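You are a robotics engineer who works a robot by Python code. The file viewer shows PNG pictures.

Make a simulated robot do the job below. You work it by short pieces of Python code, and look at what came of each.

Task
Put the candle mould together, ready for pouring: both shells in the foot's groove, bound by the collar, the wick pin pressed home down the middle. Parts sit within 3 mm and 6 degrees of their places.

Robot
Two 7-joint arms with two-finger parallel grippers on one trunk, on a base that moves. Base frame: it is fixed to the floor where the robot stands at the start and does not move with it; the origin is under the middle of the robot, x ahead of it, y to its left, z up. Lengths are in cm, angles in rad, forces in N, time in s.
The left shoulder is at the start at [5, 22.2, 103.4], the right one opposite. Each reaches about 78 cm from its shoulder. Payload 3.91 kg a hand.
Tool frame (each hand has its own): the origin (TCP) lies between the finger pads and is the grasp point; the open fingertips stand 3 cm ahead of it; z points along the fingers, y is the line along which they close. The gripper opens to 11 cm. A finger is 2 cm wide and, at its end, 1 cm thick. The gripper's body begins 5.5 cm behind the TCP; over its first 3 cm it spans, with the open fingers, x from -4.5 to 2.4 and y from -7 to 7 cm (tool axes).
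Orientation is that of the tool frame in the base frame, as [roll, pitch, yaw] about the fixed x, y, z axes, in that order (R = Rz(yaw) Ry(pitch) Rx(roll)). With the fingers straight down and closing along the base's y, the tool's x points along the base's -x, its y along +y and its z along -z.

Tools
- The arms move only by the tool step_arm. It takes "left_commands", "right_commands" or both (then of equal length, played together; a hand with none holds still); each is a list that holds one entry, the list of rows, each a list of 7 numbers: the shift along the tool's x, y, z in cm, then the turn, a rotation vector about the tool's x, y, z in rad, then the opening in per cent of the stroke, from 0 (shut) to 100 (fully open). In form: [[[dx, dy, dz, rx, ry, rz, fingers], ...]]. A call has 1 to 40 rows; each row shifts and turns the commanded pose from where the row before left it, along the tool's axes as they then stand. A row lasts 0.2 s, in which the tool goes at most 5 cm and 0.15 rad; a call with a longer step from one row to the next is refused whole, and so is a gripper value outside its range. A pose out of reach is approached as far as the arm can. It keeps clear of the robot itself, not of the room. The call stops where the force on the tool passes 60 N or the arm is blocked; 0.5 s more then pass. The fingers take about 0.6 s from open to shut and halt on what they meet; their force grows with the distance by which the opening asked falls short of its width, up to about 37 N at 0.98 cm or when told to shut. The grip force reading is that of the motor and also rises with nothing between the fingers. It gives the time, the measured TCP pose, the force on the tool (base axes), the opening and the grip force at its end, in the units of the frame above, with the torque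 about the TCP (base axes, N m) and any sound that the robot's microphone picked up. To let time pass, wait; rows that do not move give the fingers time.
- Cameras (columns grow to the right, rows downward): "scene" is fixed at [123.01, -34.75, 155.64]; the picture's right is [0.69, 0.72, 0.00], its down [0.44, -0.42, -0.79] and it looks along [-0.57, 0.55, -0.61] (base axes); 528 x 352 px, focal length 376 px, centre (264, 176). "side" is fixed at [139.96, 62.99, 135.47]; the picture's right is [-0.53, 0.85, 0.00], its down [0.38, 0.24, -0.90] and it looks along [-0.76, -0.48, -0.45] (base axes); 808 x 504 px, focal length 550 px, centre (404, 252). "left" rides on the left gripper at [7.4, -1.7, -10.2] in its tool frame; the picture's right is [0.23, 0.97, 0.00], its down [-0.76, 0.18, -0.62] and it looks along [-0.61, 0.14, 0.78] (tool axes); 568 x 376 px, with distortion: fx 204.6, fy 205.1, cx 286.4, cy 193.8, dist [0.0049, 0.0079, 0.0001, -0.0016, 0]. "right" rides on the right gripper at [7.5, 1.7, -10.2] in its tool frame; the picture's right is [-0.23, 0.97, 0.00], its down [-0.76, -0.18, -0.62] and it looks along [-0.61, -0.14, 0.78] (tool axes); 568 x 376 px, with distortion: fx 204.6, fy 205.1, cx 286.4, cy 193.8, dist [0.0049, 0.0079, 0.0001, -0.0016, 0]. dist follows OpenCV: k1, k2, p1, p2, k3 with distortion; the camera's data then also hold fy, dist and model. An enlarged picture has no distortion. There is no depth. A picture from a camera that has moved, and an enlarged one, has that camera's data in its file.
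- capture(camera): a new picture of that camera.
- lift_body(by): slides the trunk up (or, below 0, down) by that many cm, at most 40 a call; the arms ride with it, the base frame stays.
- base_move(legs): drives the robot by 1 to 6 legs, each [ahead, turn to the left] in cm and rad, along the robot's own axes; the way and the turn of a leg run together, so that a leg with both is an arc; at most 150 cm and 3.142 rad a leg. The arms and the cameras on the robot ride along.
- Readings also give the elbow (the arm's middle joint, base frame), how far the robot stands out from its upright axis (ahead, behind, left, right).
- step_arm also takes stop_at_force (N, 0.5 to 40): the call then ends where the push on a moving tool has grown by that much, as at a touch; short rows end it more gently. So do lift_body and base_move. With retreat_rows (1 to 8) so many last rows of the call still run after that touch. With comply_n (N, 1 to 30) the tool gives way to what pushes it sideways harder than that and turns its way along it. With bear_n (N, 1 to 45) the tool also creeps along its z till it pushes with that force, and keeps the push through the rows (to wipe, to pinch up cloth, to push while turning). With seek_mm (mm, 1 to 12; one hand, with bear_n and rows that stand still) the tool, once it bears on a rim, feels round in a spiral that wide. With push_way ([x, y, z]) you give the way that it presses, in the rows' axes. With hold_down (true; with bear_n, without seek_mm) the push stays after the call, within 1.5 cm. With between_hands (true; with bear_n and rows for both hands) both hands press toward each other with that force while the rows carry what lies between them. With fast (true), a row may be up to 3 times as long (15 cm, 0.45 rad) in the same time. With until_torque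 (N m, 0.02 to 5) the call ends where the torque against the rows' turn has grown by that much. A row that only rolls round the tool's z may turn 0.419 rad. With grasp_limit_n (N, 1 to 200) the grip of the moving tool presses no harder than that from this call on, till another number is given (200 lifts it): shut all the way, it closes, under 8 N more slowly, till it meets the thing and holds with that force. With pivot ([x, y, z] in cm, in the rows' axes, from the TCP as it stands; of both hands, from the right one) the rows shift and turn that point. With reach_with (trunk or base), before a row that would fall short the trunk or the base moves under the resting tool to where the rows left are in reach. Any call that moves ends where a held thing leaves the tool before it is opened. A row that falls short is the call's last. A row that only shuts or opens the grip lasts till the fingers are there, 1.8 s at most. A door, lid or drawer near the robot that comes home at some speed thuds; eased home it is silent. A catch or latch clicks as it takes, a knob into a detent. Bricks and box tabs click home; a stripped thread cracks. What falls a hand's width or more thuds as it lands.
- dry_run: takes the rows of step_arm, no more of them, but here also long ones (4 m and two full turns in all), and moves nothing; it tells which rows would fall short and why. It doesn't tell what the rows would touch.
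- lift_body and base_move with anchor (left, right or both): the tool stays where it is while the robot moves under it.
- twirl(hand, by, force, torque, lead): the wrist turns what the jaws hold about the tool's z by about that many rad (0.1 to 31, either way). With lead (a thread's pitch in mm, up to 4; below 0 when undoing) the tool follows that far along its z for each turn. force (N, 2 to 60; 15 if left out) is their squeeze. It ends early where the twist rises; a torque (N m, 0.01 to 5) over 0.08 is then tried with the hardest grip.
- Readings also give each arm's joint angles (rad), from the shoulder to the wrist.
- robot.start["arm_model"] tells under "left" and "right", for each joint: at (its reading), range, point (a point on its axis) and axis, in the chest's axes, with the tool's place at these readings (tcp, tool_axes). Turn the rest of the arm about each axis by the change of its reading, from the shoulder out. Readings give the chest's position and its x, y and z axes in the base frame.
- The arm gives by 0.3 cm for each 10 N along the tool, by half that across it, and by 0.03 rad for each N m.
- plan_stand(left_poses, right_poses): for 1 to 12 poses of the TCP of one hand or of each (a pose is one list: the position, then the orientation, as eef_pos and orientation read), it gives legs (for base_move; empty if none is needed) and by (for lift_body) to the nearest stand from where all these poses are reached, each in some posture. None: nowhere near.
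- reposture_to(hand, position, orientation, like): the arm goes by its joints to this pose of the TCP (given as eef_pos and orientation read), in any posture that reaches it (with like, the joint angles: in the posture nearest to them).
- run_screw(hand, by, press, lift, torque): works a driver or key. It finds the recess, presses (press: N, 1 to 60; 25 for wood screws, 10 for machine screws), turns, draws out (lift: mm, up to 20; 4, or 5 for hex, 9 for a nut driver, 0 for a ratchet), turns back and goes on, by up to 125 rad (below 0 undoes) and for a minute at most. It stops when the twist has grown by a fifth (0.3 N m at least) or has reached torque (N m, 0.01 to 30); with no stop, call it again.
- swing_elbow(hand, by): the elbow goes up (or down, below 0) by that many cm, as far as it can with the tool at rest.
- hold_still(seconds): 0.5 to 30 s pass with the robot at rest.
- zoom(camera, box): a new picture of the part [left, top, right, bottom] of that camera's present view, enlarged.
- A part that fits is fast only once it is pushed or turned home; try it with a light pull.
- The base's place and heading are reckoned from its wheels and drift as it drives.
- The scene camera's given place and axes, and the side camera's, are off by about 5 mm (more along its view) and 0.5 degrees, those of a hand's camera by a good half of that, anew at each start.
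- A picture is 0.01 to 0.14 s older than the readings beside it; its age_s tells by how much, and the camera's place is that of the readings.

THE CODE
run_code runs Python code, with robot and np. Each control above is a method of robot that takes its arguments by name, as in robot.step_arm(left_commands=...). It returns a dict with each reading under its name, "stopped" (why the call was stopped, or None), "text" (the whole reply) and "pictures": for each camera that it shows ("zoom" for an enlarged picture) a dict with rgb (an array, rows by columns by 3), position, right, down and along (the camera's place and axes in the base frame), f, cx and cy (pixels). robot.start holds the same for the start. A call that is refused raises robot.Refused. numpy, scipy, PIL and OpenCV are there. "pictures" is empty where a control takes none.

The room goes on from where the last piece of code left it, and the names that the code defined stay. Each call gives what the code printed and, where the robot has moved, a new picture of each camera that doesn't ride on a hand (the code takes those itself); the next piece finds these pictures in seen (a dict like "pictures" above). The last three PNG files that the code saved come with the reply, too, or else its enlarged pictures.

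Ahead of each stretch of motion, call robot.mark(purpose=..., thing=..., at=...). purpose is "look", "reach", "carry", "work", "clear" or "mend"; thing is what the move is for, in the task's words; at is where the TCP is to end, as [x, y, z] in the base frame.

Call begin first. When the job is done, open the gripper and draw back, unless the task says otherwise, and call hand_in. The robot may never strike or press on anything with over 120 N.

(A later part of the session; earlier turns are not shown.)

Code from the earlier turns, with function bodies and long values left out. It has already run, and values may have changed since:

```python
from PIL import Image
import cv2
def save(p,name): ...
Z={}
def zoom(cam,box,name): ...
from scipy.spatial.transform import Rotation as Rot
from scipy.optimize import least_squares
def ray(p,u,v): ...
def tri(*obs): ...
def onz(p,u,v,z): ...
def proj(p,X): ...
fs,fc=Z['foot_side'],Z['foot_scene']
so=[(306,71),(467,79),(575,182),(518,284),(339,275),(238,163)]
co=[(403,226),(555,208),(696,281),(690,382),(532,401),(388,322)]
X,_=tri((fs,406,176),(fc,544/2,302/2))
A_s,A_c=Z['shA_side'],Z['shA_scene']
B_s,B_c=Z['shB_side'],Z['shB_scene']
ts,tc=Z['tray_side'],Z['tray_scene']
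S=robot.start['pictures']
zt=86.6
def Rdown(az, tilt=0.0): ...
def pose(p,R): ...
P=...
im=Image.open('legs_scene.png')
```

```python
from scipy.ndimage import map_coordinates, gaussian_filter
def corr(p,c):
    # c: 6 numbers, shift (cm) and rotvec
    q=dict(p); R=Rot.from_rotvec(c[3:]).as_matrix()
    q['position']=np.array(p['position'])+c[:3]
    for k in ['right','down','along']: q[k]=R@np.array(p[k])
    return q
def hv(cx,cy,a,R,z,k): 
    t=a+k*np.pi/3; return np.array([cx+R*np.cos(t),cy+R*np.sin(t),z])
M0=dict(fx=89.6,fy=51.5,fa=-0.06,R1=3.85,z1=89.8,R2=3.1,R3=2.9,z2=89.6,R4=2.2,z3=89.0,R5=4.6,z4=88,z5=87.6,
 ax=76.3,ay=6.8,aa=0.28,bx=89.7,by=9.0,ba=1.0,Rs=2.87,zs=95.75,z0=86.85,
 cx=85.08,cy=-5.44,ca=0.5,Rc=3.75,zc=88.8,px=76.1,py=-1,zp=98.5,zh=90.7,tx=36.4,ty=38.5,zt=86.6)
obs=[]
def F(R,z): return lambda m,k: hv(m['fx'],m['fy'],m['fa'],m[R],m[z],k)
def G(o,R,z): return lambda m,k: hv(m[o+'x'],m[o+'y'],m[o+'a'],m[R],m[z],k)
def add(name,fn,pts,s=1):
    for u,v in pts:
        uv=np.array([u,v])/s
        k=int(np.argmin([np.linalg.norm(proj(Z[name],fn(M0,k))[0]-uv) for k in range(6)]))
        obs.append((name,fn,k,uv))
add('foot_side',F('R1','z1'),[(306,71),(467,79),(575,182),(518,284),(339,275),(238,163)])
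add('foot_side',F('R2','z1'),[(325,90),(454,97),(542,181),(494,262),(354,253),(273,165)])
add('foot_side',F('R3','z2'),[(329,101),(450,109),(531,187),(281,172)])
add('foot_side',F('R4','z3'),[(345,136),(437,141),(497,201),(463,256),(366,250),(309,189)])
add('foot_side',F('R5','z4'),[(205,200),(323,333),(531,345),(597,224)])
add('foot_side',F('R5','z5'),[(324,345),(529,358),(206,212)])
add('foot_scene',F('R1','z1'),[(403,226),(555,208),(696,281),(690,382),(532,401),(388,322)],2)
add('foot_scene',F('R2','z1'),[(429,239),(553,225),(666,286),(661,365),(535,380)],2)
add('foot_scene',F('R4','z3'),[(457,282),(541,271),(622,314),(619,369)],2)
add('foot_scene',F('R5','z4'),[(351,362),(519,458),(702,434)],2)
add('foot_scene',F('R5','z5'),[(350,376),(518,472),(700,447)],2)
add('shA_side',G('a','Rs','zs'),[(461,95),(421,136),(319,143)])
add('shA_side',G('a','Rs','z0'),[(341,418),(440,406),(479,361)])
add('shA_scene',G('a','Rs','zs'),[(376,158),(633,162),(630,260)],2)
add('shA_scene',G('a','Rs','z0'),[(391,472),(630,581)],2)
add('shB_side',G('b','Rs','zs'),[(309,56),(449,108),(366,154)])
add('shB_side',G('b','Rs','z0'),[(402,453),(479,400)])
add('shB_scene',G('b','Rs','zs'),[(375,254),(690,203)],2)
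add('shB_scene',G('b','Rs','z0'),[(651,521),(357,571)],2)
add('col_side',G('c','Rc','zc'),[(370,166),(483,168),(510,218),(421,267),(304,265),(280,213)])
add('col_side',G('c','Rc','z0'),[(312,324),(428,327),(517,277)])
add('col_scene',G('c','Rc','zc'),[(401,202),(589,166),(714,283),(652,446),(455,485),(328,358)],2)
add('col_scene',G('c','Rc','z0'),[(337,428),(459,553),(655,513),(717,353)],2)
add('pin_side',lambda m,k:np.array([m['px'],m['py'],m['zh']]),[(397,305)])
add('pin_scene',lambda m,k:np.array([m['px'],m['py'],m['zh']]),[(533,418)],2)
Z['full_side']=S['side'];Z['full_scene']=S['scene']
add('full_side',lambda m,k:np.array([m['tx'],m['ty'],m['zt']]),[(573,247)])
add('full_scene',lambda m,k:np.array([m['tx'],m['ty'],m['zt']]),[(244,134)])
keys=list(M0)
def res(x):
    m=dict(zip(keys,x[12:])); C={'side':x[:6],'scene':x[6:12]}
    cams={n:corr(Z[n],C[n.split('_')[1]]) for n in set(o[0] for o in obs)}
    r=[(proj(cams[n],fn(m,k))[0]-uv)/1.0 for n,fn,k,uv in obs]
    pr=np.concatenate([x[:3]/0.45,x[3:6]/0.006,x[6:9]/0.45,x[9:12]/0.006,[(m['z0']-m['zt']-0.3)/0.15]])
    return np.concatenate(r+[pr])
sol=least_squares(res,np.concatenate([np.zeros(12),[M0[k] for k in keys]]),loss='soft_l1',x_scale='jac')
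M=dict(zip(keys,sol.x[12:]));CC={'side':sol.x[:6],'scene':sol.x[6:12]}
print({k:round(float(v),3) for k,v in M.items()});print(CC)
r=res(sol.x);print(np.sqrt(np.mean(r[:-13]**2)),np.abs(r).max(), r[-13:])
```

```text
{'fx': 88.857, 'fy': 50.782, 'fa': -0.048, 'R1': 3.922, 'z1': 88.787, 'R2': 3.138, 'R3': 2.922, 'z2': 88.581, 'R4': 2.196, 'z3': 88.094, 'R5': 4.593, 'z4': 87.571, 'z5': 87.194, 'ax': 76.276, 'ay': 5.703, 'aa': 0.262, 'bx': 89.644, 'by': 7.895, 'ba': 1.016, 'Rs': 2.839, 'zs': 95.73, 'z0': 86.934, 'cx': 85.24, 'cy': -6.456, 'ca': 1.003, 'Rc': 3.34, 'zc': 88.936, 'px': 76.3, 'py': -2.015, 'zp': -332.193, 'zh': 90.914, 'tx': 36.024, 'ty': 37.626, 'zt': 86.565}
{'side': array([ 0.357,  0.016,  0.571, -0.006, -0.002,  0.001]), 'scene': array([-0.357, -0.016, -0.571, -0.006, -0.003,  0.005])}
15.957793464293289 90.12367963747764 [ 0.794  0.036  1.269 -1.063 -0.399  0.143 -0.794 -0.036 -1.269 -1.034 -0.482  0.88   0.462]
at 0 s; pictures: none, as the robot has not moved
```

```python
for u,v in [(401,202),(589,166),(714,283),(652,446),(455,485),(328,358)]:
    X=onz(Z['col_scene'],u/2,v/2,88.8);print(X)
M1=dict(M);M1.update(ca=0.0,Rc=3.45,zp=98.5)
obs2=[]
for n,fn,k,uv in obs:
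    cam=corr(Z[n],CC[n.split('_')[1]])
    k=int(np.argmin([np.linalg.norm(proj(cam,fn(M1,k))[0]-uv) for k in range(6)]))
    obs2.append((n,fn,k,uv))
obs=obs2
keys=[k for k in M0 if k!='zp']
sol=least_squares(res,np.concatenate([sol.x[:12],[M1[k] for k in keys]]),loss='soft_l1',x_scale='jac')
M=dict(zip(keys,sol.x[12:]));CC={'side':sol.x[:6],'scene':sol.x[6:12]}
print({k:round(float(v),3) for k,v in M.items()});print(CC)
r=res(sol.x);print(np.sqrt(np.mean(r[:-13]**2)),np.abs(r).max(), r[-13:])
for o,e in zip(obs,r[:-13].reshape(-1,2)):
    if np.abs(e).max()>1.8: print(o[0],o[3],e)
```

```text
[81.497 -5.323 88.8  ]
[83.239 -2.365 88.8  ]
[86.644 -2.432 88.8  ]
[88.335 -5.432 88.8  ]
[86.593 -8.348 88.8  ]
[83.146 -8.324 88.8  ]
{'fx': 88.648, 'fy': 50.862, 'fa': -0.048, 'R1': 3.926, 'z1': 88.666, 'R2': 3.141, 'R3': 2.923, 'z2': 88.46, 'R4': 2.198, 'z3': 87.974, 'R5': 4.597, 'z4': 87.448, 'z5': 87.072, 'ax': 75.967, 'ay': 5.74, 'aa': 0.267, 'bx': 89.392, 'by': 7.964, 'ba': 1.018, 'Rs': 2.854, 'zs': 95.576, 'z0': 86.773, 'cx': 84.93, 'cy': -6.453, 'ca': -0.011, 'Rc': 3.395, 'zc': 88.728, 'px': 75.954, 'py': -2.0, 'zh': 90.729, 'tx': 35.476, 'ty': 37.703, 'zt': 86.408}
{'side': array([ 0.275,  0.006,  0.302, -0.006,  0.   , -0.001]), 'scene': array([-0.275, -0.006, -0.302, -0.008, -0.002,  0.007])}
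0.7077986715236462 3.716734983147461 [ 0.61   0.014  0.672 -1.014  0.04  -0.089 -0.61  -0.014 -0.672 -1.395 -0.403  1.182  0.437]
foot_side [324. 345.] [-2.228 -0.225]
shA_side [319. 143.] [-0.417  3.717]
shA_scene [315. 130.] [-1.038  3.048]
at 0 s; pictures: none, as the robot has not moved
```

```python
def cam(name): return corr(Z[name],CC[name.split('_')[-1]])
def onx(p,u,v,x,ax=0):
    o,d=ray(p,u,v); return o+d*(x-o[ax])/d[ax]
L=cam('legs_scene');LS=cam('legs_side')
print('hip plate corners',tri((L,165/2,160/2),(LS,178,243)),tri((L,468/2,112/2),(LS,575,320)),tri((L,370/2,215/2),(LS,345,385)))
print('thigh plate',tri((L,262/2,340/2),(LS,122,426)),tri((L,325/2,311/2),(LS,205,443)))
for y in [-14,-17,-20,-23,-25]:
    print(y,'wheel outer top',onx(L,290/2,558/2,y,1),'knee',onx(L,365/2,555/2,y,1))
fsx=cam('full_scene');fsd=cam('full_side')
for u,v in [(0,458),(140,352),(160,340),(195,290)]: print('cab',onz(L,u/2,v/2,0))
print('chair leg',onz(S['left'],465,38,0))
print('desk',onz(S['left'],500,143,75),onz(S['left'],523,97,75),onz(fsx,400,65,75),onz(fsx,455,72,75))
print('rug',onz(S['left'],325,88,0),onz(S['left'],565,38,0),onz(S['left'],500,165,0))
print('sofa',onz(S['left'],455,212,0))
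for n,(u,v) in dict(c1=(573,247),c2=(60,215),e=(632,503)).items(): print('side',n,onz(fsd,u,v,M['zt']))
for n,(u,v) in dict(c1=(244,134),c3=(437,177),e=(48,351)).items(): print('scene',n,onz(fsx,u,v,M['zt']))
print('hand',onz(S['left'],342,110,M['zt']),onz(S['left'],343,235,M['zt']))
zoom('side',[340,0,660,250],'back_side')
zoom('left',[290,0,568,200],'floor_left')
```

```text
hip plate corners (array([ -8.803, -16.255,  76.698]), [3.18, 3.18]) (array([-4.851, 13.718, 75.029]), [0.3, 0.3]) (array([-2.096, -0.695, 68.769]), [0.33, 0.33])
thigh plate (array([  2.199, -15.855,  63.398]), [0.04, 0.04]) (array([ 2.317, -9.232, 63.6  ]), [0.18, 0.18])
-14 wheel outer top [-73.294 -14.    -42.606] knee [ -1.866 -14.     23.513]
-17 wheel outer top [-44.961 -17.    -13.996] knee [ 16.143 -17.     42.566]
-20 wheel outer top [-16.628 -20.     14.614] knee [ 34.152 -20.     61.619]
-23 wheel outer top [ 11.705 -23.     43.223] knee [ 52.162 -23.     80.673]
-25 wheel outer top [ 30.594 -25.     62.297] knee [ 64.168 -25.     93.375]
cab [-81.867 -43.669   0.   ]
cab [-92.249 -19.283   0.   ]
cab [-93.047 -15.713   0.   ]
cab [-102.633   -6.372    0.   ]
chair leg [  7.341 113.843   0.   ]
desk [35.933 92.267 75.   ] [24.153 86.806 75.   ] [ 26.305 159.845  75.   ] [ 51.903 172.217  75.   ]
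rug [45.004 51.522  0.   ] [ -2.072 162.07    0.   ] [ 65.12  195.983   0.   ]
sofa [113.708 198.989   0.   ]
side c1 [35.56  37.795 86.408]
side c2 [ 81.795 -70.432  86.408]
side e [93.614 61.624 86.408]
scene c1 [35.888 37.12  86.408]
scene c3 [93.749 62.576 86.408]
scene e [ 68.956 -40.033  86.408]
hand [34.962 38.303 86.408] [74.226 55.148 86.408]
back_side (504, 808, 3) {'position': array([139.96,  62.99, 135.47]), 'right': array([-0.534,  0.846,  0.   ]), 'down': array([ 0.377,  0.238, -0.895]), 'along': array([-0.757, -0.478, -0.446]), 'f': 1109.0, 'cx': 210.5, 'cy': 508.0, 'age_s': 0.131}
floor_left (377, 568, 3) {'position': array([ 24.39,  23.11, 133.46]), 'right': array([-0.227,  0.974,  0.001]), 'down': array([0.762, 0.177, 0.623]), 'along': array([ 0.606,  0.142, -0.783]), 'f': 389.9, 'cx': 19.4, 'cy': 364.6, 'age_s': 0.122}
at 0 s; pictures: back_side.png, floor_left.png
```

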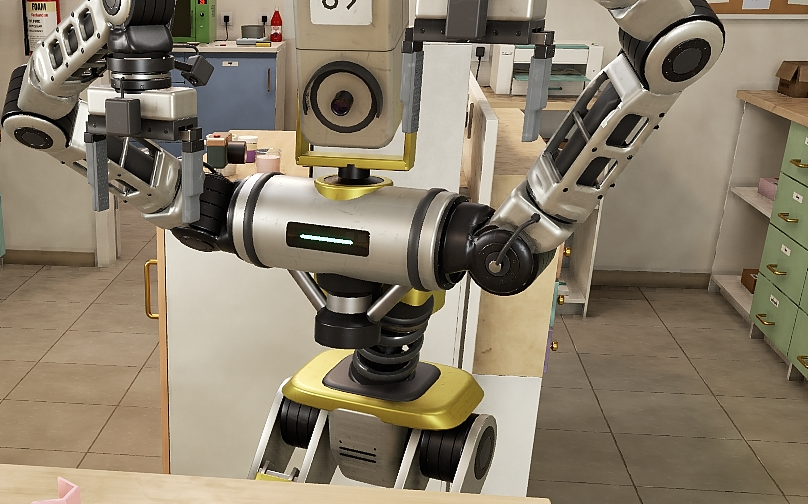

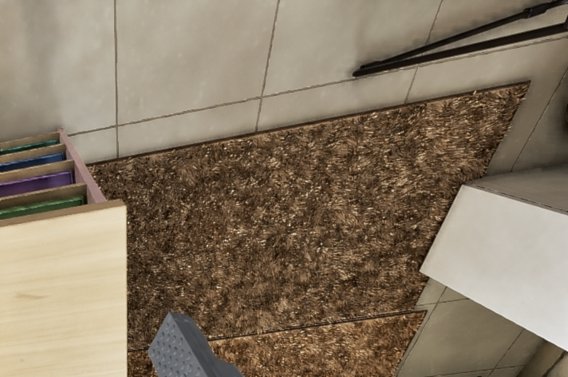

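```python
def zoom(cam_,box,name,up=1):
    r=robot.zoom(camera=cam_,box=[int(round(b)) for b in box])
    p=r['pictures']['zoom']; Z[name]=p
    im=Image.fromarray(p['rgb'])
    if up!=1: im=im.resize((im.width*up,im.height*up),Image.BICUBIC)
    im.save(name+'.png'); return p
SZ={'side':(808,504),'scene':(528,352),'left':(568,376),'right':(568,376)}
def zat(c,X,name,k=6):
    W,H=SZ[c]; u,v=proj(cam('full_'+c),X)[0]; w,h=W/k,H/k
    l=np.clip(u-w/2,0,W-w);t=np.clip(v-h/2,0,H-h)
    return zoom(c,[l,t,l+w,t+h],name+'_'+c,2 if c=='scene' else 1)
st=robot.start
zat('side',np.array(st['right_eef_pos'])+[0,0,2],'rh')
zat('scene',np.array(st['right_eef_pos'])+[0,0,2],'rh')
zoom('right',[120,100,480,260],'fing_right',2)
for n in ['rh_side','rh_scene']:
    T=np.array(st['right_eef_pos'])
    print(n,proj(cam(n),[T+[x,y,-3] for y in (-5.5,5.5) for x in (-1,1)])*(2 if 'scene' in n else 1))
```

```text
rh_side [[306.388 369.998]
 [274.577 379.259]
 [549.287 401.31 ]
 [519.163 411.384]]
rh_scene [[308.644 660.421]
 [350.886 699.289]
 [833.278 471.391]
 [879.362 505.391]]
at 0 s; pictures: rh_side.png, rh_scene.png, fing_right.png
```

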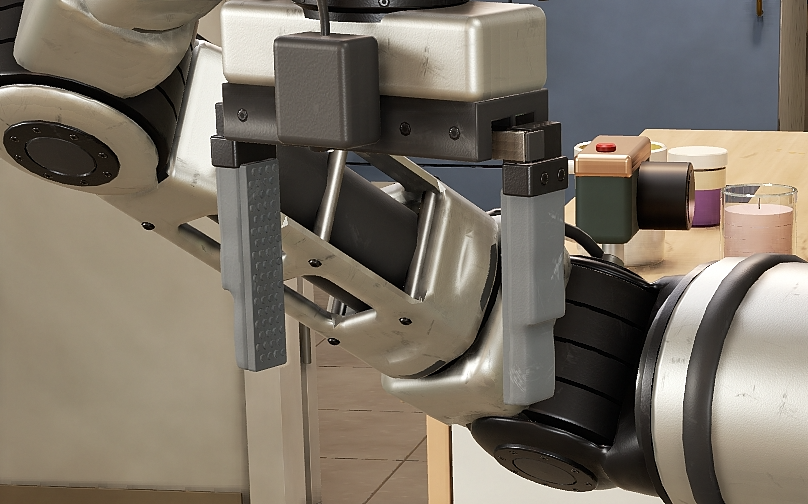

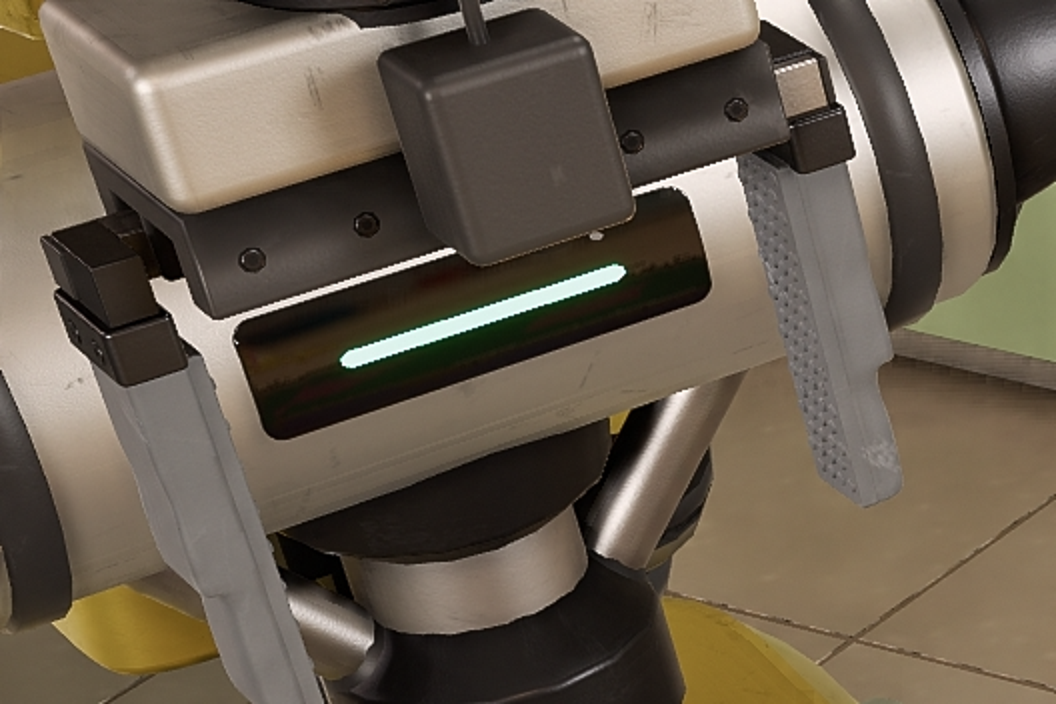

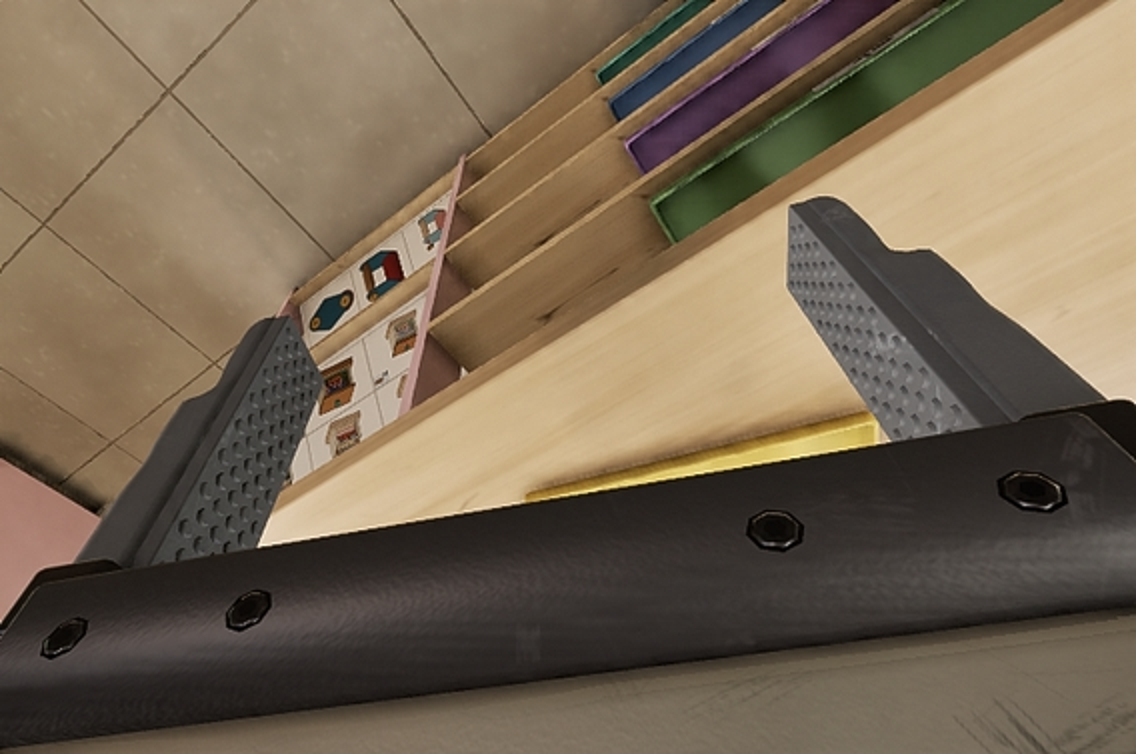

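```python
print(tri((cam('rh_side'),286,363),(cam('rh_scene'),(308.6-14)/2,(660.4+3)/2)))
LOG=[]
def upd(r,show=True):
    global st
    st={**st,**r}
    if show:
        print('stopped:',r.get('stopped'),'| t',r.get('clock'))
        for h in ['left','right']:
            if h+'_eef_pos' in r: print(h,r[h+'_eef_pos'],r[h+'_orientation'],'F',r[h+'_force'],'M',r[h+'_moment'],'open',r[h+'_opening'],r[h+'_finger_force'],'q',r[h+'_joint angles'],'elb',r[h+'_elbow'])
        print('base',r.get('robot x, y, heading'),'chest',r.get('chest position'),'out',r.get('stands out'))
    return r
robot.mark(purpose='reach',thing='collar',at=[84.7,-5.7,90.0])
r=upd(robot.lift_body(by=13))
print(r['text'])
zoom('scene',[0,110,264,310],'legs_scene',2)
zoom('side',[380,110,600,252],'legs_side')
```

```text
(array([ 39.073, -14.431, 110.805]), [0.03, 0.03])
stopped: None | t 2.2
left [31.92, 24.76, 136.09] [3.14, 0.0, -3.142] F [0.2, -0.2, 0.0] M [0.02, -0.04, 0.01] open 10.98 0.0 q [-0.141, 2.546, 0.794, 1.412, -0.571, 2.009, -2.564] elb [10.04, 37.81, 141.54]
right [39.42, -8.43, 126.36] [3.142, -0.001, 3.141] F [0.1, -0.3, 0.0] M [-0.03, -0.02, 0.02] open 11.03 0.0 q [2.154, 0.391, -1.396, 1.419, -1.051, 2.011, -1.946] elb [28.26, -31.63, 132.04]
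base [-0.09, 0.15, 0.003] chest [0.06, -0.01, 116.42] out [43.9, 29.3, 45.2, 38.4]
clock: 2.2
left_eef_pos: [31.92, 24.76, 136.09]
left_orientation: [3.14, 0.0, -3.142]
left_force: [0.2, -0.2, 0.0]
left_moment: [0.02, -0.04, 0.01]
left_opening: 10.98
left_finger_force: 0.0
left_joint angles: [-0.141, 2.546, 0.794, 1.412, -0.571, 2.009, -2.564]
left_elbow: [10.04, 37.81, 141.54]
right_eef_pos: [39.42, -8.43, 126.36]
right_orientation: [3.142, -0.001, 3.141]
right_force: [0.1, -0.3, 0.0]
right_moment: [-0.03, -0.02, 0.02]
right_opening: 11.03
right_finger_force: 0.0
right_joint angles: [2.154, 0.391, -1.396, 1.419, -1.051, 2.011, -1.946]
right_elbow: [28.26, -31.63, 132.04]
trunk travel left (down, up): [-40.6, 7.6]
robot x, y, heading: [-0.09, 0.15, 0.003]
stands out: [43.9, 29.3, 45.2, 38.4]
chest position: [0.06, -0.01, 116.42]
chest axes: [[1.0, 0.0, -0.0001], [0.0, 1.0, 0.0], [0.0001, 0.0, 1.0]]
at 2 s; pictures: scene, side, legs_scene.png, legs_side.png
```

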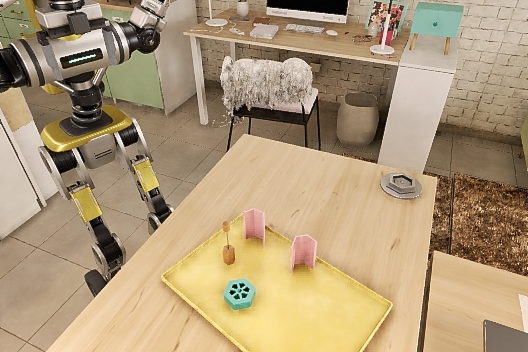

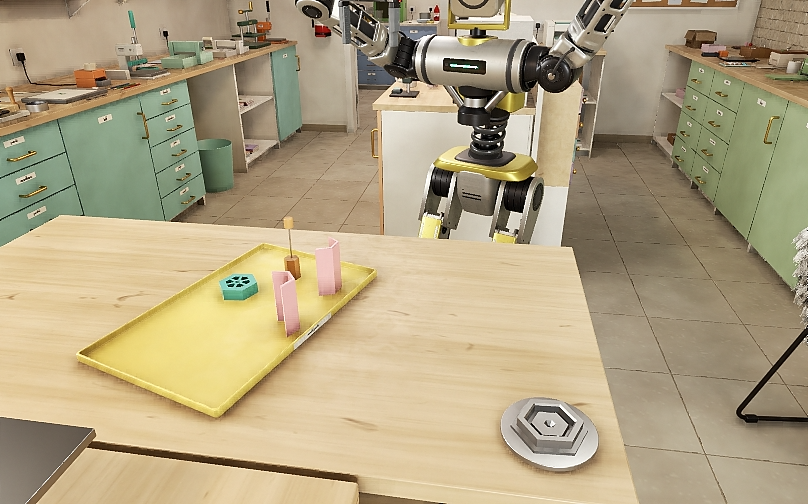

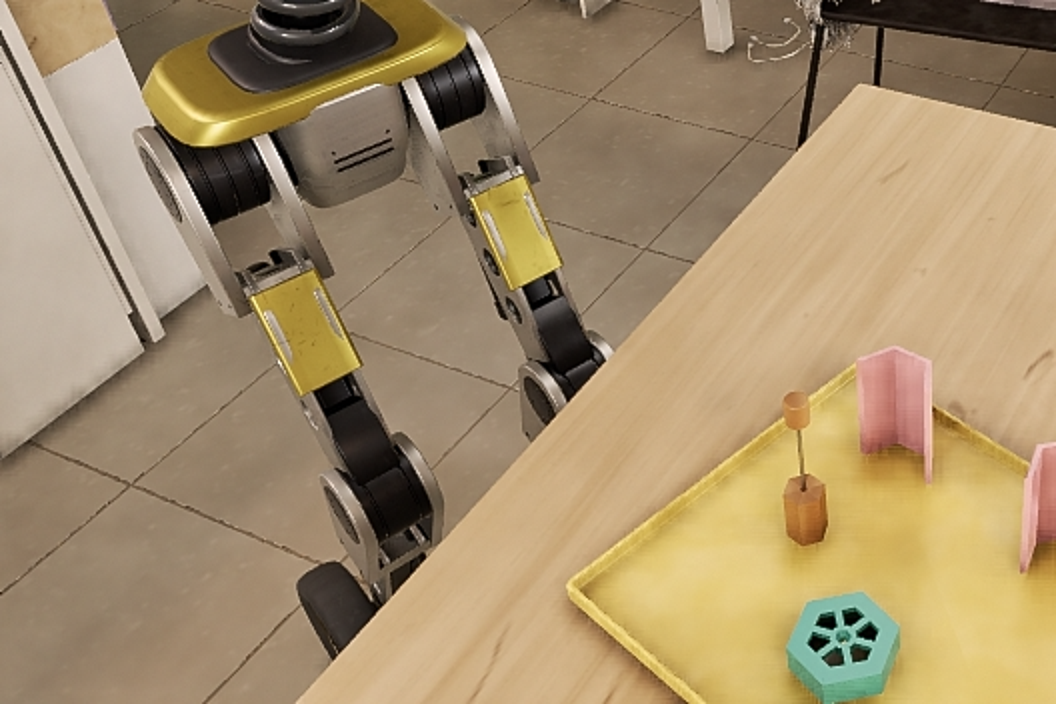

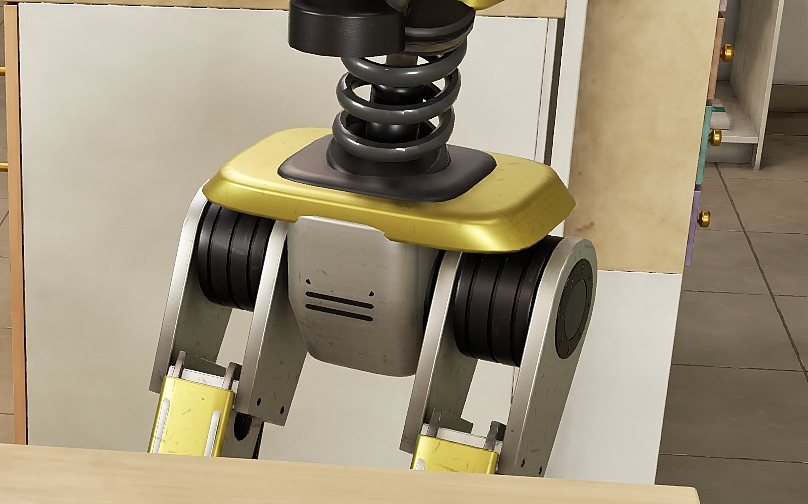

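```python
import time
L=cam('legs_scene')
print('knee before',onx(S['left'],266,7,16.5,1))
print('knee now centre',onx(L,342/2,512/2,-17.3,1),onx(L,342/2,512/2,-17.8,1))
pl=robot.capture(camera='left')['pictures']['left'];save(pl,'l.png')
ta=0.4035; U=np.array([np.cos(ta),np.sin(ta)]);V=np.array([-np.sin(ta),np.cos(ta)]); corner=np.array([35.3,38.3])
def run_legs(p,legs,n=1):
    x,y,h=p; out=[]
    for a,t in legs:
        for i in range(n):
            aa,tt=a/n,t/n
            c=aa*np.sinc(tt/2/np.pi); x+=c*np.cos(h+tt/2); y+=c*np.sin(h+tt/2); h+=tt; out.append((x,y,h))
    return np.array(out)
def tf(p): return np.array([(p[:2]-corner)@U,(p[:2]-corner)@V,p[2]-ta])
d2r=np.pi/180
t0=time.time()
tests={'collar':dict(left_poses=[pose([84.7,-5.7,90.5],Rdown(0))]),
 'B':dict(right_poses=[pose([87.2,9.9,96],Rdown(238*d2r))]),
 'final':dict(left_poses=[pose([88.4,51.6,99],Rdown(0))],right_poses=[pose([88.4,53.6,97],Rdown(177*d2r)),pose([75.1,8.7,96],Rdown(195*d2r)),pose([75.7,-1.3,99],Rdown(-65*d2r,0.4))]),
 'final2':dict(left_poses=[pose([88.4,51.6,99],Rdown(0))],right_poses=[pose([88.4,53.6,97],Rdown(177*d2r)),pose([75.1,8.7,96],Rdown(195*d2r))])}
for n,k in tests.items():
    r=robot.plan_stand(**k)
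    if r['legs'] is not None:
        e=run_legs(st['robot x, y, heading'],r['legs'])[-1]; print(n,e,tf(e),r['by'])
    else: print(n,None)
print(time.time()-t0)
```

```text
knee before [20.891 16.5   54.59 ]
knee now centre [ 15.265 -17.3    48.952] [ 18.344 -17.8    52.   ]
collar [ 29.966 -22.275  -0.259] [-28.69  -53.616  -0.663] 0.0
B [22.441 -7.266  1.574] [-29.718 -36.858   1.17 ] 0.0
final [44.711 75.264 -0.259] [23.169 30.301 -0.663] 0.0
final2 [44.711 75.264 -0.259] [23.169 30.301 -0.663] 0.0
0.6690976619720459
at 2 s; pictures: scene, side, l.png
```

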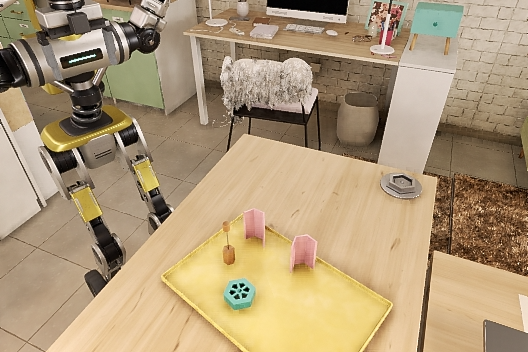

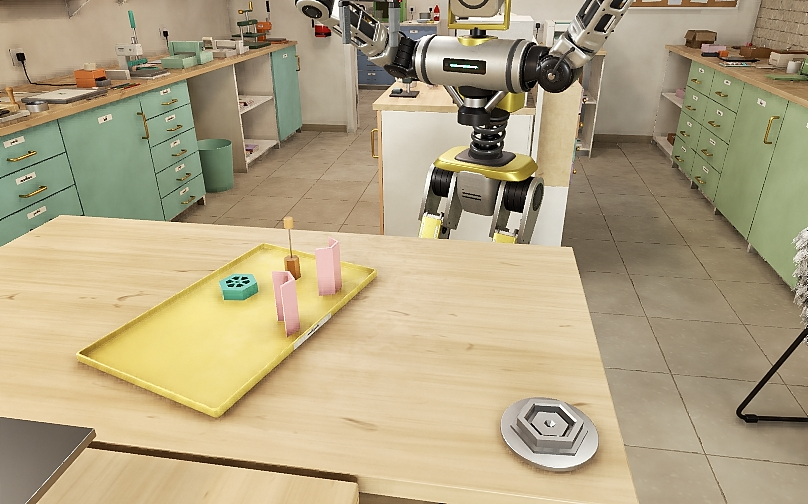

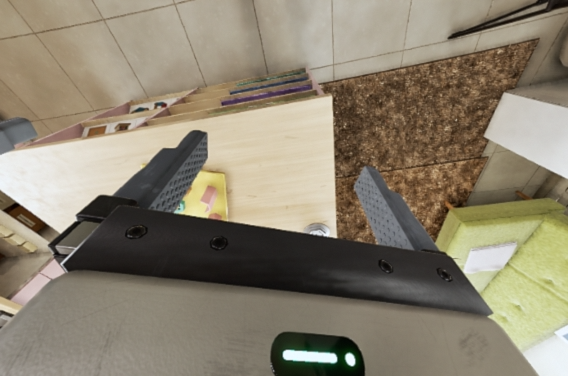

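```python
from scipy.interpolate import PchipInterpolator
def cur(h):
    return np.array(st[h+'_eef_pos'],float),Rot.from_euler('xyz',st[h+'_orientation']).as_matrix()
def azof(R): return np.arctan2(-R[0,1],R[1,1])
def rows_from(p,R,poses):
    rows=[]
    for q,Q,g in poses:
        rows.append([float(x) for x in R.T@(q-p)]+[float(x) for x in Rot.from_matrix(R.T@Q).as_rotvec()]+[float(np.clip(g,0,100))]); p,R=q,Q
    return rows
GR={'left':100,'right':100}
def bez(P,t):
    P=[np.array(p,float) for p in P]
    while len(P)>1: P=[a*(1-t)+b*t for a,b in zip(P[:-1],P[1:])]
    return P[0]
def plan(h,q,Q,g=None,via=(),daz=None,v=3.5,w=0.14,rot=(0,1),nmin=2,start=None):
    """eased Bezier path; daz = turn about the vertical (may exceed pi)"""
    p,R=cur(h) if start is None else start
    g0=GR[h]; g=g0 if g is None else g
    if daz is None: daz=(azof(Q)-azof(R)+np.pi)%(2*np.pi)-np.pi
    rv=Rot.from_matrix((Rot.from_euler('z',daz).as_matrix()@R).T@Q).as_rotvec()
    for n in range(nmin,120):
        k=min(3,n/2.); i=np.arange(n)+.5; sp=np.minimum(1,np.minimum(i,n-i)/k); s=np.cumsum(sp)/sp.sum()
        poses=[]
        for t in s:
            a=np.clip((t-rot[0])/(rot[1]-rot[0]),0,1)
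            poses.append((bez([p,*via,q],t),Rot.from_euler('z',daz*a).as_matrix()@R@Rot.from_rotvec(rv*a).as_matrix(),g0+(g-g0)*min(1,t*1.5)))
        rows=rows_from(p,R,poses);A=np.array(rows)
        if np.linalg.norm(A[:,:3],axis=1).max()<=v and np.linalg.norm(A[:,3:6],axis=1).max()<=w: return rows
def go(h,rows,**k):
    r=upd(robot.step_arm(**{h+'_commands':[rows]},**k),False); GR[h]=rows[-1][6]
    p,R=cur(h)
    print('stop:',r['stopped'],'| t',r['clock'],h,p,'az %.2f'%(azof(R)/d2r),'z',R[:,2],'F',r[h+'_force'],'M',r[h+'_moment'],'open',r[h+'_opening'],r[h+'_finger_force'],'q',r[h+'_joint angles'],'chest',r['chest position'])
    ex=[l for l in r['text'].split('\n') if not l.startswith(('clock','left_eef','right_eef','left_ori','right_ori','left_force:','right_force:','left_moment','right_moment','left_open','right_open','left_fing','right_fing','left_joint','right_joint','left_elb','right_elb','trunk tr','robot x','stands out','chest'))]
    if ex: print('   ',ex)
    return r
def dry(h,rows): print(len(rows),robot.dry_run(**{h+'_commands':[rows]})['text'])
robot.mark(purpose='reach',thing='collar',at=[84.7,-5.7,90.3])
r=upd(robot.base_move(legs=[[22.8,-0.48]]))
print(tf(np.array(st['robot x, y, heading'])))
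rows=plan('left',[84.7,-5.7,98],Rdown(-0.6*d2r),g=75,via=[[80,-3,122]])
dry('left',rows)
```

```text
stopped: None | t 4.2
left [61.79, 2.29, 136.2] [3.14, 0.0, 2.67] F [0.7, 0.0, -0.6] M [0.04, 0.01, -0.01] open 10.98 0.1 q [-0.141, 2.548, 0.794, 1.41, -0.571, 2.009, -2.564] elb [48.37, 23.94, 141.2]
right [53.45, -30.82, 126.42] [-3.141, 0.001, 2.671] F [0.7, -0.2, 1.0] M [-0.02, 0.0, -0.02] open 11.03 0.0 q [2.154, 0.389, -1.395, 1.415, -1.052, 2.011, -1.948] elb [33.16, -46.58, 132.48]
base [22.27, -5.05, -0.468] chest [22.17, -5.24, 116.48] out [44.0, 29.3, 45.1, 38.4]
[-29.005 -34.753  -0.872]
17 left hand would fall short: row 16 (row 16: joint 1, 2 at its end (1 is at the shoulder); short by 0.5 cm and 0.0 rad; another posture of the arm reaches the last pose; with reach_with the robot looks for a place from which the rows are in reach)
at 4 s; pictures: scene, side
```

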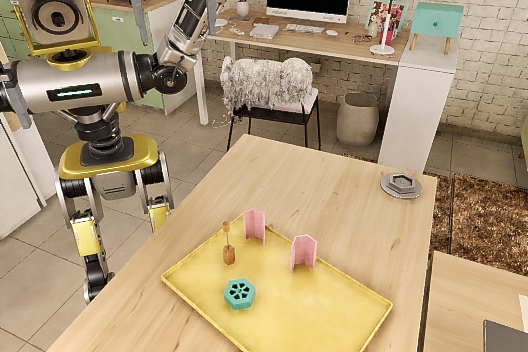

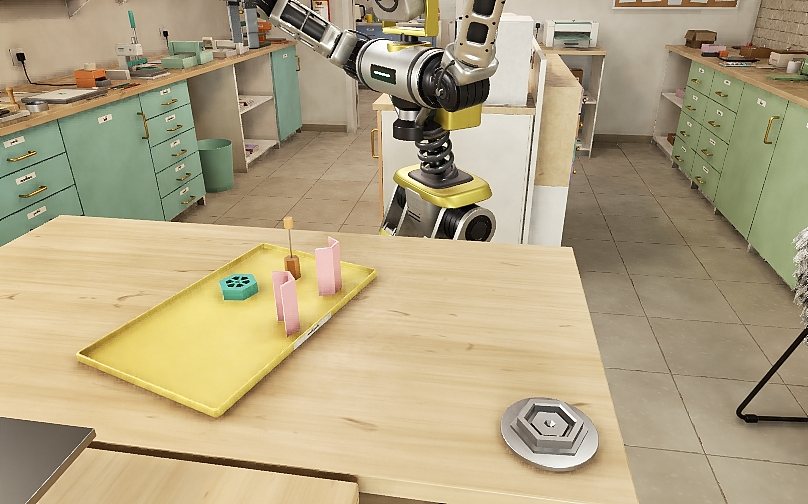

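```python
AM=robot.start['arm_model']
def fk(h,q,full=False):
    m=AM[h];R=np.eye(3);t=np.zeros(3);pts=[]
    for i in range(7):
        a=np.array(m['axis'][i]);a/=np.linalg.norm(a);p=np.array(m['point'][i]);pts.append(R@p+t)
        Ri=Rot.from_rotvec(a*(q[i]-m['at'][i])).as_matrix()
        t=t+R@(p-Ri@p);R=R@Ri
    P=R@np.array(m['tcp'])+t;Q=R@np.array(m['tool_axes']).T
    return (P,Q,pts) if full else (P,Q)
def chest(): return np.array(st['chest position']),np.array(st['chest axes']).T
def ik(h,p,R,q0,ch=None,wq=0.02):
    c,C=chest() if ch is None else ch
    p=C.T@(np.array(p)-c);R=C.T@R;rg=np.array(AM[h]['range'])
    def f(q):
        P,Q=fk(h,q);return np.concatenate([P-p,30*Rot.from_matrix(Q@R.T).as_rotvec(),wq*(q-q0)])
    s=least_squares(f,np.clip(q0,rg[:,0]+1e-3,rg[:,1]-1e-3),bounds=(rg[:,0],rg[:,1]))
    return s.x,np.linalg.norm(s.fun[:6])
c,C=chest();print(c,C)
q0=np.array(st['left_joint angles']);print(c+C@fk('left',q0)[0],st['left_eef_pos'])
for z in [104,90.3]:
  for g in [[1.3,0.5,1.4,1,-0.2,1.5,-2.5],[0.9,0.5,0.8,1,0.8,1.5,-2.5],[1.5,0.5,1.5,1,-1.5,1.5,-2.5],[1.5,0.5,-1.5,1,1.5,1.5,-2.5]]:
    q,e=ik('left',[84.7,-5.7,z],Rdown(-0.6*d2r),np.array(g));print(z,q,round(e,3),c+C@fk('left',q,True)[2][3])
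```

```text
[ 22.17  -5.24 116.48] [[ 0.891  0.454  0.   ]
 [-0.454  0.891 -0.   ]
 [-0.     0.     1.   ]]
[ 61.782   2.378 136.224] [61.79, 2.29, 136.2]
104 [ 2.109 -0.186  2.566  1.005  0.576  1.289 -3.002] 2.193 [ 57.996  -3.557 130.115]
104 [ 1.367 -0.14   0.636  0.794  2.402  2.007 -3.002] 4.036 [ 61.502  -3.703 112.037]
104 [ 1.335  0.549 -0.833  1.126 -2.056  2.007 -2.289] 0.0 [ 66.138  13.275 111.67 ]
104 [ 2.158  0.449 -2.566  1.126 -0.756  1.268 -2.409] 0.0 [ 63.21   12.176 130.184]
90.3 [ 1.826 -0.18   2.566  0.956  0.654  1.07  -3.002] 2.694 [ 60.577  -4.649 122.28 ]
90.3 [ 0.921 -0.097  0.382  1.119  2.752  1.963 -3.002] 0.0 [57.81  -0.866 99.993]
90.3 [ 0.9    0.294 -0.275  1.12  -2.712  1.955 -2.565] 0.0 [ 61.453   8.775 100.186]
90.3 [ 1.888  0.447 -2.566  1.12  -0.837  1.014 -2.377] 0.0 [ 65.697  10.833 123.39 ]
at 4 s; pictures: none, as the robot has not moved
```

```python
qL,e=ik('left',[84.7,-5.7,106],Rdown(-0.6*d2r),np.array([1.75,0.65,-1.7,1.13,-1.4,1.6,-2.25]));print(qL,e)
for t in np.linspace(0,1,11):
    P,Q=fk('left',q0+(qL-q0)*t);print(c+C@P,(C@Q)[:,2])
def stand(u,v,hh,z=116.5):
    xy=corner+u*U+v*V; return np.array([*xy,z]),Rot.from_euler('z',hh+ta).as_matrix()
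for s in [(25,29.5,-0.62),(25,29.5,-0.75),(27,29.5,-0.75),(25,29.5,-0.85)]:
    ch=stand(*s);print(s,ch[0])
    for z in [97,103]: print(' L',ik('left',[88.4,51.6,z],Rdown(-2.75*d2r),np.array([1.6,-0.2,-1.6,1,-1.5,1.6,-2]),ch))
    print(' R B',ik('right',[88.4,54,97],Rdown(177*d2r),np.array([1.6,0.5,-1.6,1.8,-1.5,1.6,0.5]),ch))
    print(' R A',ik('right',[75.1,8.7,96],Rdown(195*d2r),np.array([1.6,1.2,-1.6,1,-1.5,1.6,-1.5]),ch))
    print(' R A2',ik('right',[88.4,49,97],Rdown(357*d2r),np.array([1.6,0.5,-1.6,1.8,-1.5,1.6,-2.3]),ch))
    for z in [99,104]: print(' R pin',ik('right',[75.7,-1.3,z],Rdown(-75*d2r,0.4),np.array([1.6,1.2,-1.6,1,-1.5,1.2,-2.5]),ch))
```

```text
[ 1.806  0.651 -1.705  1.105 -1.408  1.663 -2.231] 1.4408768424130178e-06
[ 61.782   2.378 136.224] [ 0.001  0.001 -1.   ]
[ 65.758  11.909 136.391] [ 0.059 -0.174 -0.983]
[ 68.774  20.46  133.224] [ 0.09  -0.327 -0.941]
[ 71.533  26.138 127.249] [ 0.082 -0.456 -0.886]
[ 74.427  27.812 119.883] [ 0.032 -0.554 -0.832]
[ 77.363  25.403 112.796] [-0.053 -0.607 -0.793]
[ 79.922  19.82  107.284] [-0.153 -0.602 -0.783]
[ 81.735  12.559 103.93 ] [-0.235 -0.53  -0.814]
[ 82.815   5.19  102.702] [-0.258 -0.393 -0.882]
[ 83.608  -1.096 103.379] [-0.184 -0.208 -0.961]
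[ 84.7    -5.7   105.999] [ 0.  0. -1.]
(25, 29.5, -0.62) [ 46.709  75.247 116.5  ]
 L (array([ 1.583, -0.294, -1.615,  0.883, -1.531,  1.541, -1.797]), np.float64(4.44468521150229e-06))
 L (array([ 1.693, -0.302, -1.549,  0.857, -1.473,  1.636, -1.81 ]), np.float64(6.1152312712089155e-06))
 R B (array([ 1.588,  0.58 , -1.609,  1.703, -1.561,  1.54 ,  0.958]), np.float64(9.002482845528174e-06))
 R A (array([ 1.57 ,  1.316, -1.626,  1.092, -1.545,  1.521, -0.703]), np.float64(2.3907017991381785e-05))
 R A2 (array([ 1.588,  0.697, -1.61 ,  1.696, -1.561,  1.541, -2.307]), np.float64(2.7323210126686945e-06))
 R pin (array([ 1.645,  1.297, -1.682,  0.954, -1.813,  1.261, -2.347]), np.float64(9.376105517578702e-06))
 R pin (array([ 1.762,  1.283, -1.654,  0.934, -1.857,  1.387, -2.392]), np.float64(8.547102340186423e-06))
(25, 29.5, -0.75) [ 46.709  75.247 116.5  ]
 L (array([ 1.587, -0.082, -1.615,  1.102, -1.536,  1.537, -1.661]), np.float64(1.3202916980013018e-05))
 L (array([ 1.689, -0.088, -1.553,  1.08 , -1.47 ,  1.632, -1.671]), np.float64(1.1465579778046644e-05))
 R B (array([ 1.586,  0.385, -1.608,  1.555, -1.556,  1.54 ,  0.875]), np.float64(7.65252592334609e-06))
 R A (array([ 1.566,  1.072, -1.623,  0.948, -1.539,  1.523, -0.733]), np.float64(1.7874374734026123e-05))
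 R A2 (array([ 1.586,  0.493, -1.608,  1.547, -1.557,  1.541, -2.382]), np.float64(7.074220545178997e-06))
 R pin (array([ 1.643,  1.043, -1.722,  0.794, -1.755,  1.235, -2.381]), np.float64(9.2610446007666e-06))
 R pin (array([ 1.751,  1.028, -1.716,  0.77 , -1.774,  1.339, -2.421]), np.float64(1.2187290452027869e-05))
(27, 29.5, -0.75) [ 48.549  76.032 116.5  ]
 L (array([ 1.588, -0.107, -1.615,  1.128, -1.536,  1.537, -1.61 ]), np.float64(1.4562813031884142e-05))
 L (array([ 1.692, -0.112, -1.55 ,  1.107, -1.466,  1.63 , -1.62 ]), np.float64(1.2855725744587529e-05))
 R B (array([ 1.587,  0.448, -1.607,  1.649, -1.559,  1.54 ,  0.907]), np.float64(7.741966448930935e-06))
 R A (array([ 1.566,  1.124, -1.624,  0.981, -1.541,  1.523, -0.752]), np.float64(1.8547584710774736e-05))
 R A2 (array([ 1.586,  0.559, -1.608,  1.637, -1.559,  1.541, -2.358]), np.float64(3.829598693816078e-06))
 R pin (array([ 1.644,  1.094, -1.714,  0.824, -1.759,  1.232, -2.402]), np.float64(7.180612104545315e-06))
 R pin (array([ 1.754,  1.08 , -1.705,  0.801, -1.782,  1.34 , -2.442]), np.float64(9.78149683488229e-06))
(25, 29.5, -0.85) [ 46.709  75.247 116.5  ]
 L (array([ 1.59 ,  0.074, -1.616,  1.248, -1.539,  1.535, -1.57 ]), np.float64(2.000294458276085e-05))
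 L (array([ 1.69 ,  0.069, -1.557,  1.229, -1.466,  1.631, -1.58 ]), np.float64(1.8395232617358673e-05))
 R B (array([ 1.585,  0.236, -1.607,  1.434, -1.552,  1.54 ,  0.803]), np.float64(1.1073928221472008e-05))
 R A (array([ 1.562,  0.866, -1.621,  0.792, -1.535,  1.526, -0.784]), np.float64(1.3341003011282655e-05))
 R A2 (array([ 1.584,  0.338, -1.607,  1.423, -1.554,  1.541, -2.451]), np.float64(1.3951285346762385e-05))
 R pin (array([ 1.624,  0.819, -1.73 ,  0.601, -1.701,  1.217, -2.452]), np.float64(3.502024209356591e-05))
 R pin (array([ 1.723,  0.8  , -1.731,  0.568, -1.709,  1.309, -2.493]), np.float64(4.292642630605921e-05))
at 4 s; pictures: none, as the robot has not moved
```

```python
tgt=[84.7,-5.7,110]
qL,e=ik('left',tgt,Rdown(-0.6*d2r),np.array([1.85,0.65,-1.6,1.1,-1.4,1.7,-2.25]));print(qL,e)
robot.mark(purpose='reach',thing='collar',at=[84.7,-5.7,90.3])
try:
    r=upd(robot.reposture_to(hand='left',position=tgt,orientation=pose(tgt,Rdown(-0.6*d2r))[3:],like=[float(x) for x in qL]))
    pl=robot.capture(camera='left')['pictures']['left'];save(pl,'l.png')
except robot.Refused as e: print(e)
```

```text
[ 1.847  0.622 -1.641  1.044 -1.422  1.761 -2.252] 3.1731733315066395e-06
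stopped: None | t 8.8
left [84.67, -5.61, 110.1] [3.141, -0.001, 3.133] F [0.8, -0.6, 0.0] M [-0.01, -0.01, -0.01] open 10.98 0.1 q [1.834, 0.623, -1.611, 1.044, -1.443, 1.777, -2.248] elb [65.67, 15.17, 122.93]
right [53.46, -30.81, 126.46] [-3.141, 0.001, 2.671] F [0.2, -0.8, -0.3] M [-0.03, 0.0, 0.0] open 11.03 0.1 q [2.154, 0.389, -1.396, 1.415, -1.051, 2.011, -1.948] elb [33.09, -46.16, 132.65]
base [22.32, -5.06, -0.468] chest [22.19, -5.22, 116.48] out [60.6, 29.3, 43.9, 38.4]
at 9 s; pictures: scene, side, l.png
```

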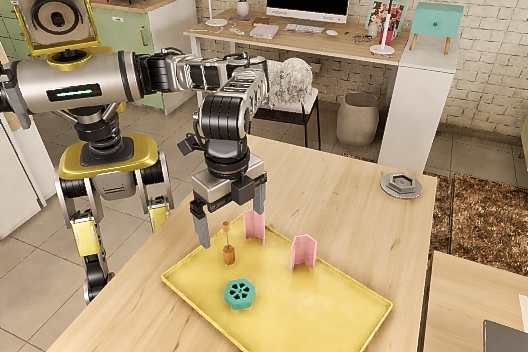

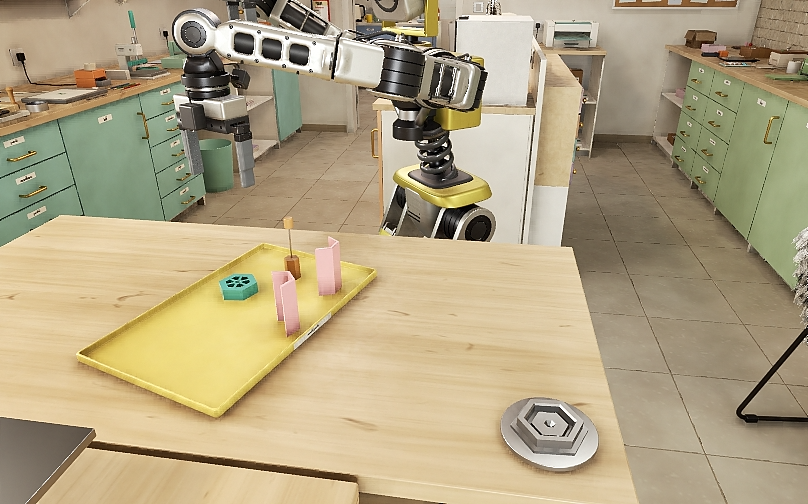

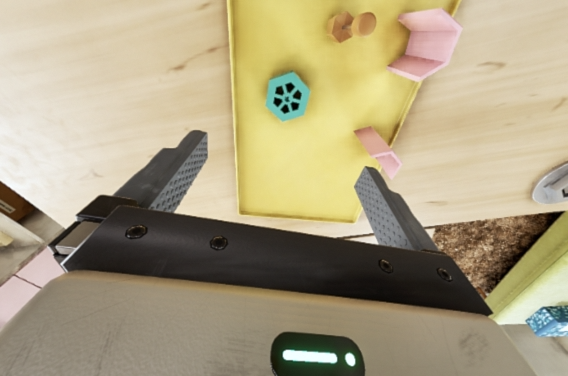

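```python
PS={}
PS['p1']=cur('left')
T,R=cur('left')
zat('side',T+[0,0,0],'p1')
zat('scene',T+[0,0,0],'p1',5)
zoom('left',[255,0,475,146],'p1_left',2)
def tips(T,R,o): return np.array([T+R@[x,y,3] for y in (-o/2,o/2) for x in (1,-1)])
for n in ['p1_side','p1_scene']:
    print(n,proj(cam(n),tips(T,R,11))*(2 if 'scene' in n else 1))
print(proj(Z['p1_left'],[G('c','Rc','zc')(M,k) for k in range(6)])*2)
```

```text
p1_side [[313.697 315.166]
 [254.221 335.028]
 [596.604 385.615]
 [538.4   407.998]]
p1_scene [[253.578 600.383]
 [323.662 664.412]
 [726.208 304.193]
 [798.256 357.883]]
[[111.014 621.137]
 [221.647 587.619]
 [254.625 463.497]
 [163.843 364.778]
 [ 40.597 407.326]
 [ 21.346 538.781]]
at 9 s; pictures: p1_side.png, p1_scene.png, p1_left.png
```

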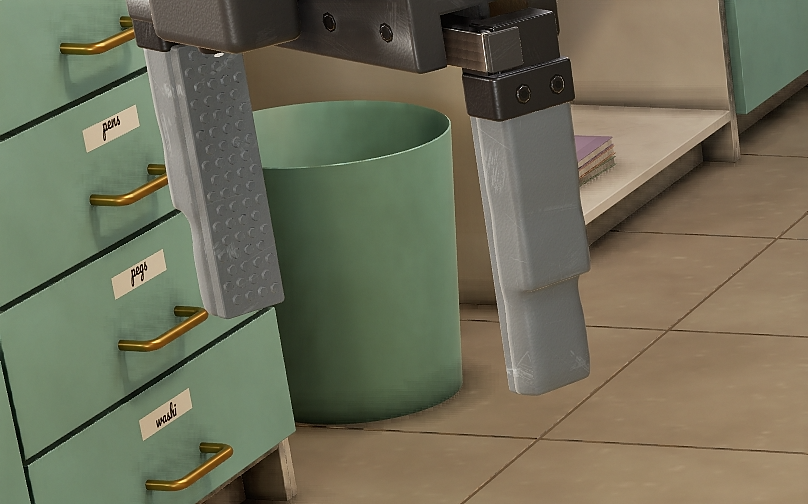

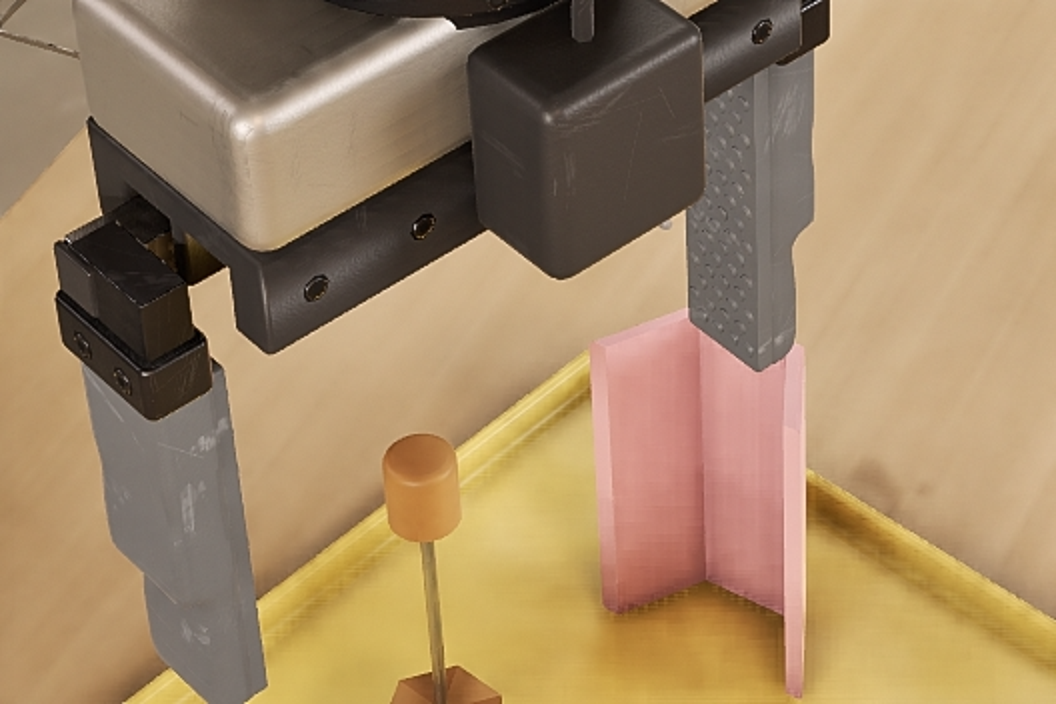

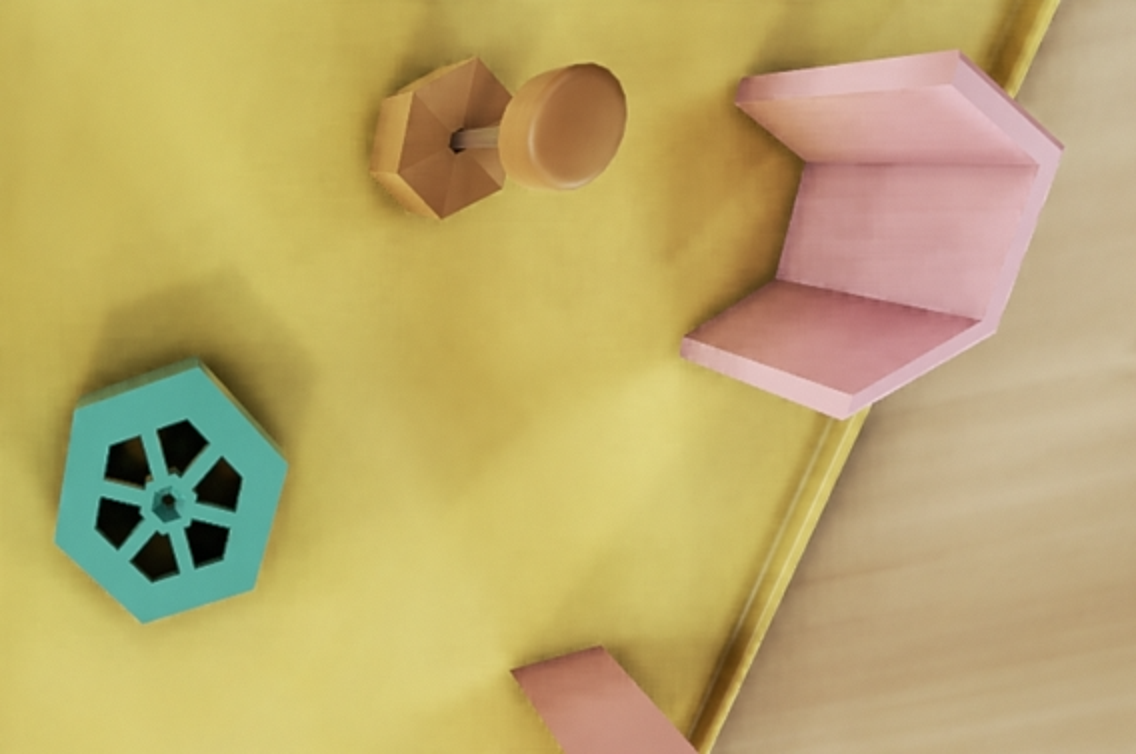

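```python
zoom('left',[180,90,410,242],'p1f_left',2)
print(proj(Z['p1f_left'],tips(T,R,11))*2)
```

```text
[[154.419 213.18 ]
 [153.536 341.082]
 [903.88  374.597]
 [847.727 478.441]]
at 9 s; pictures: p1f_left.png
```

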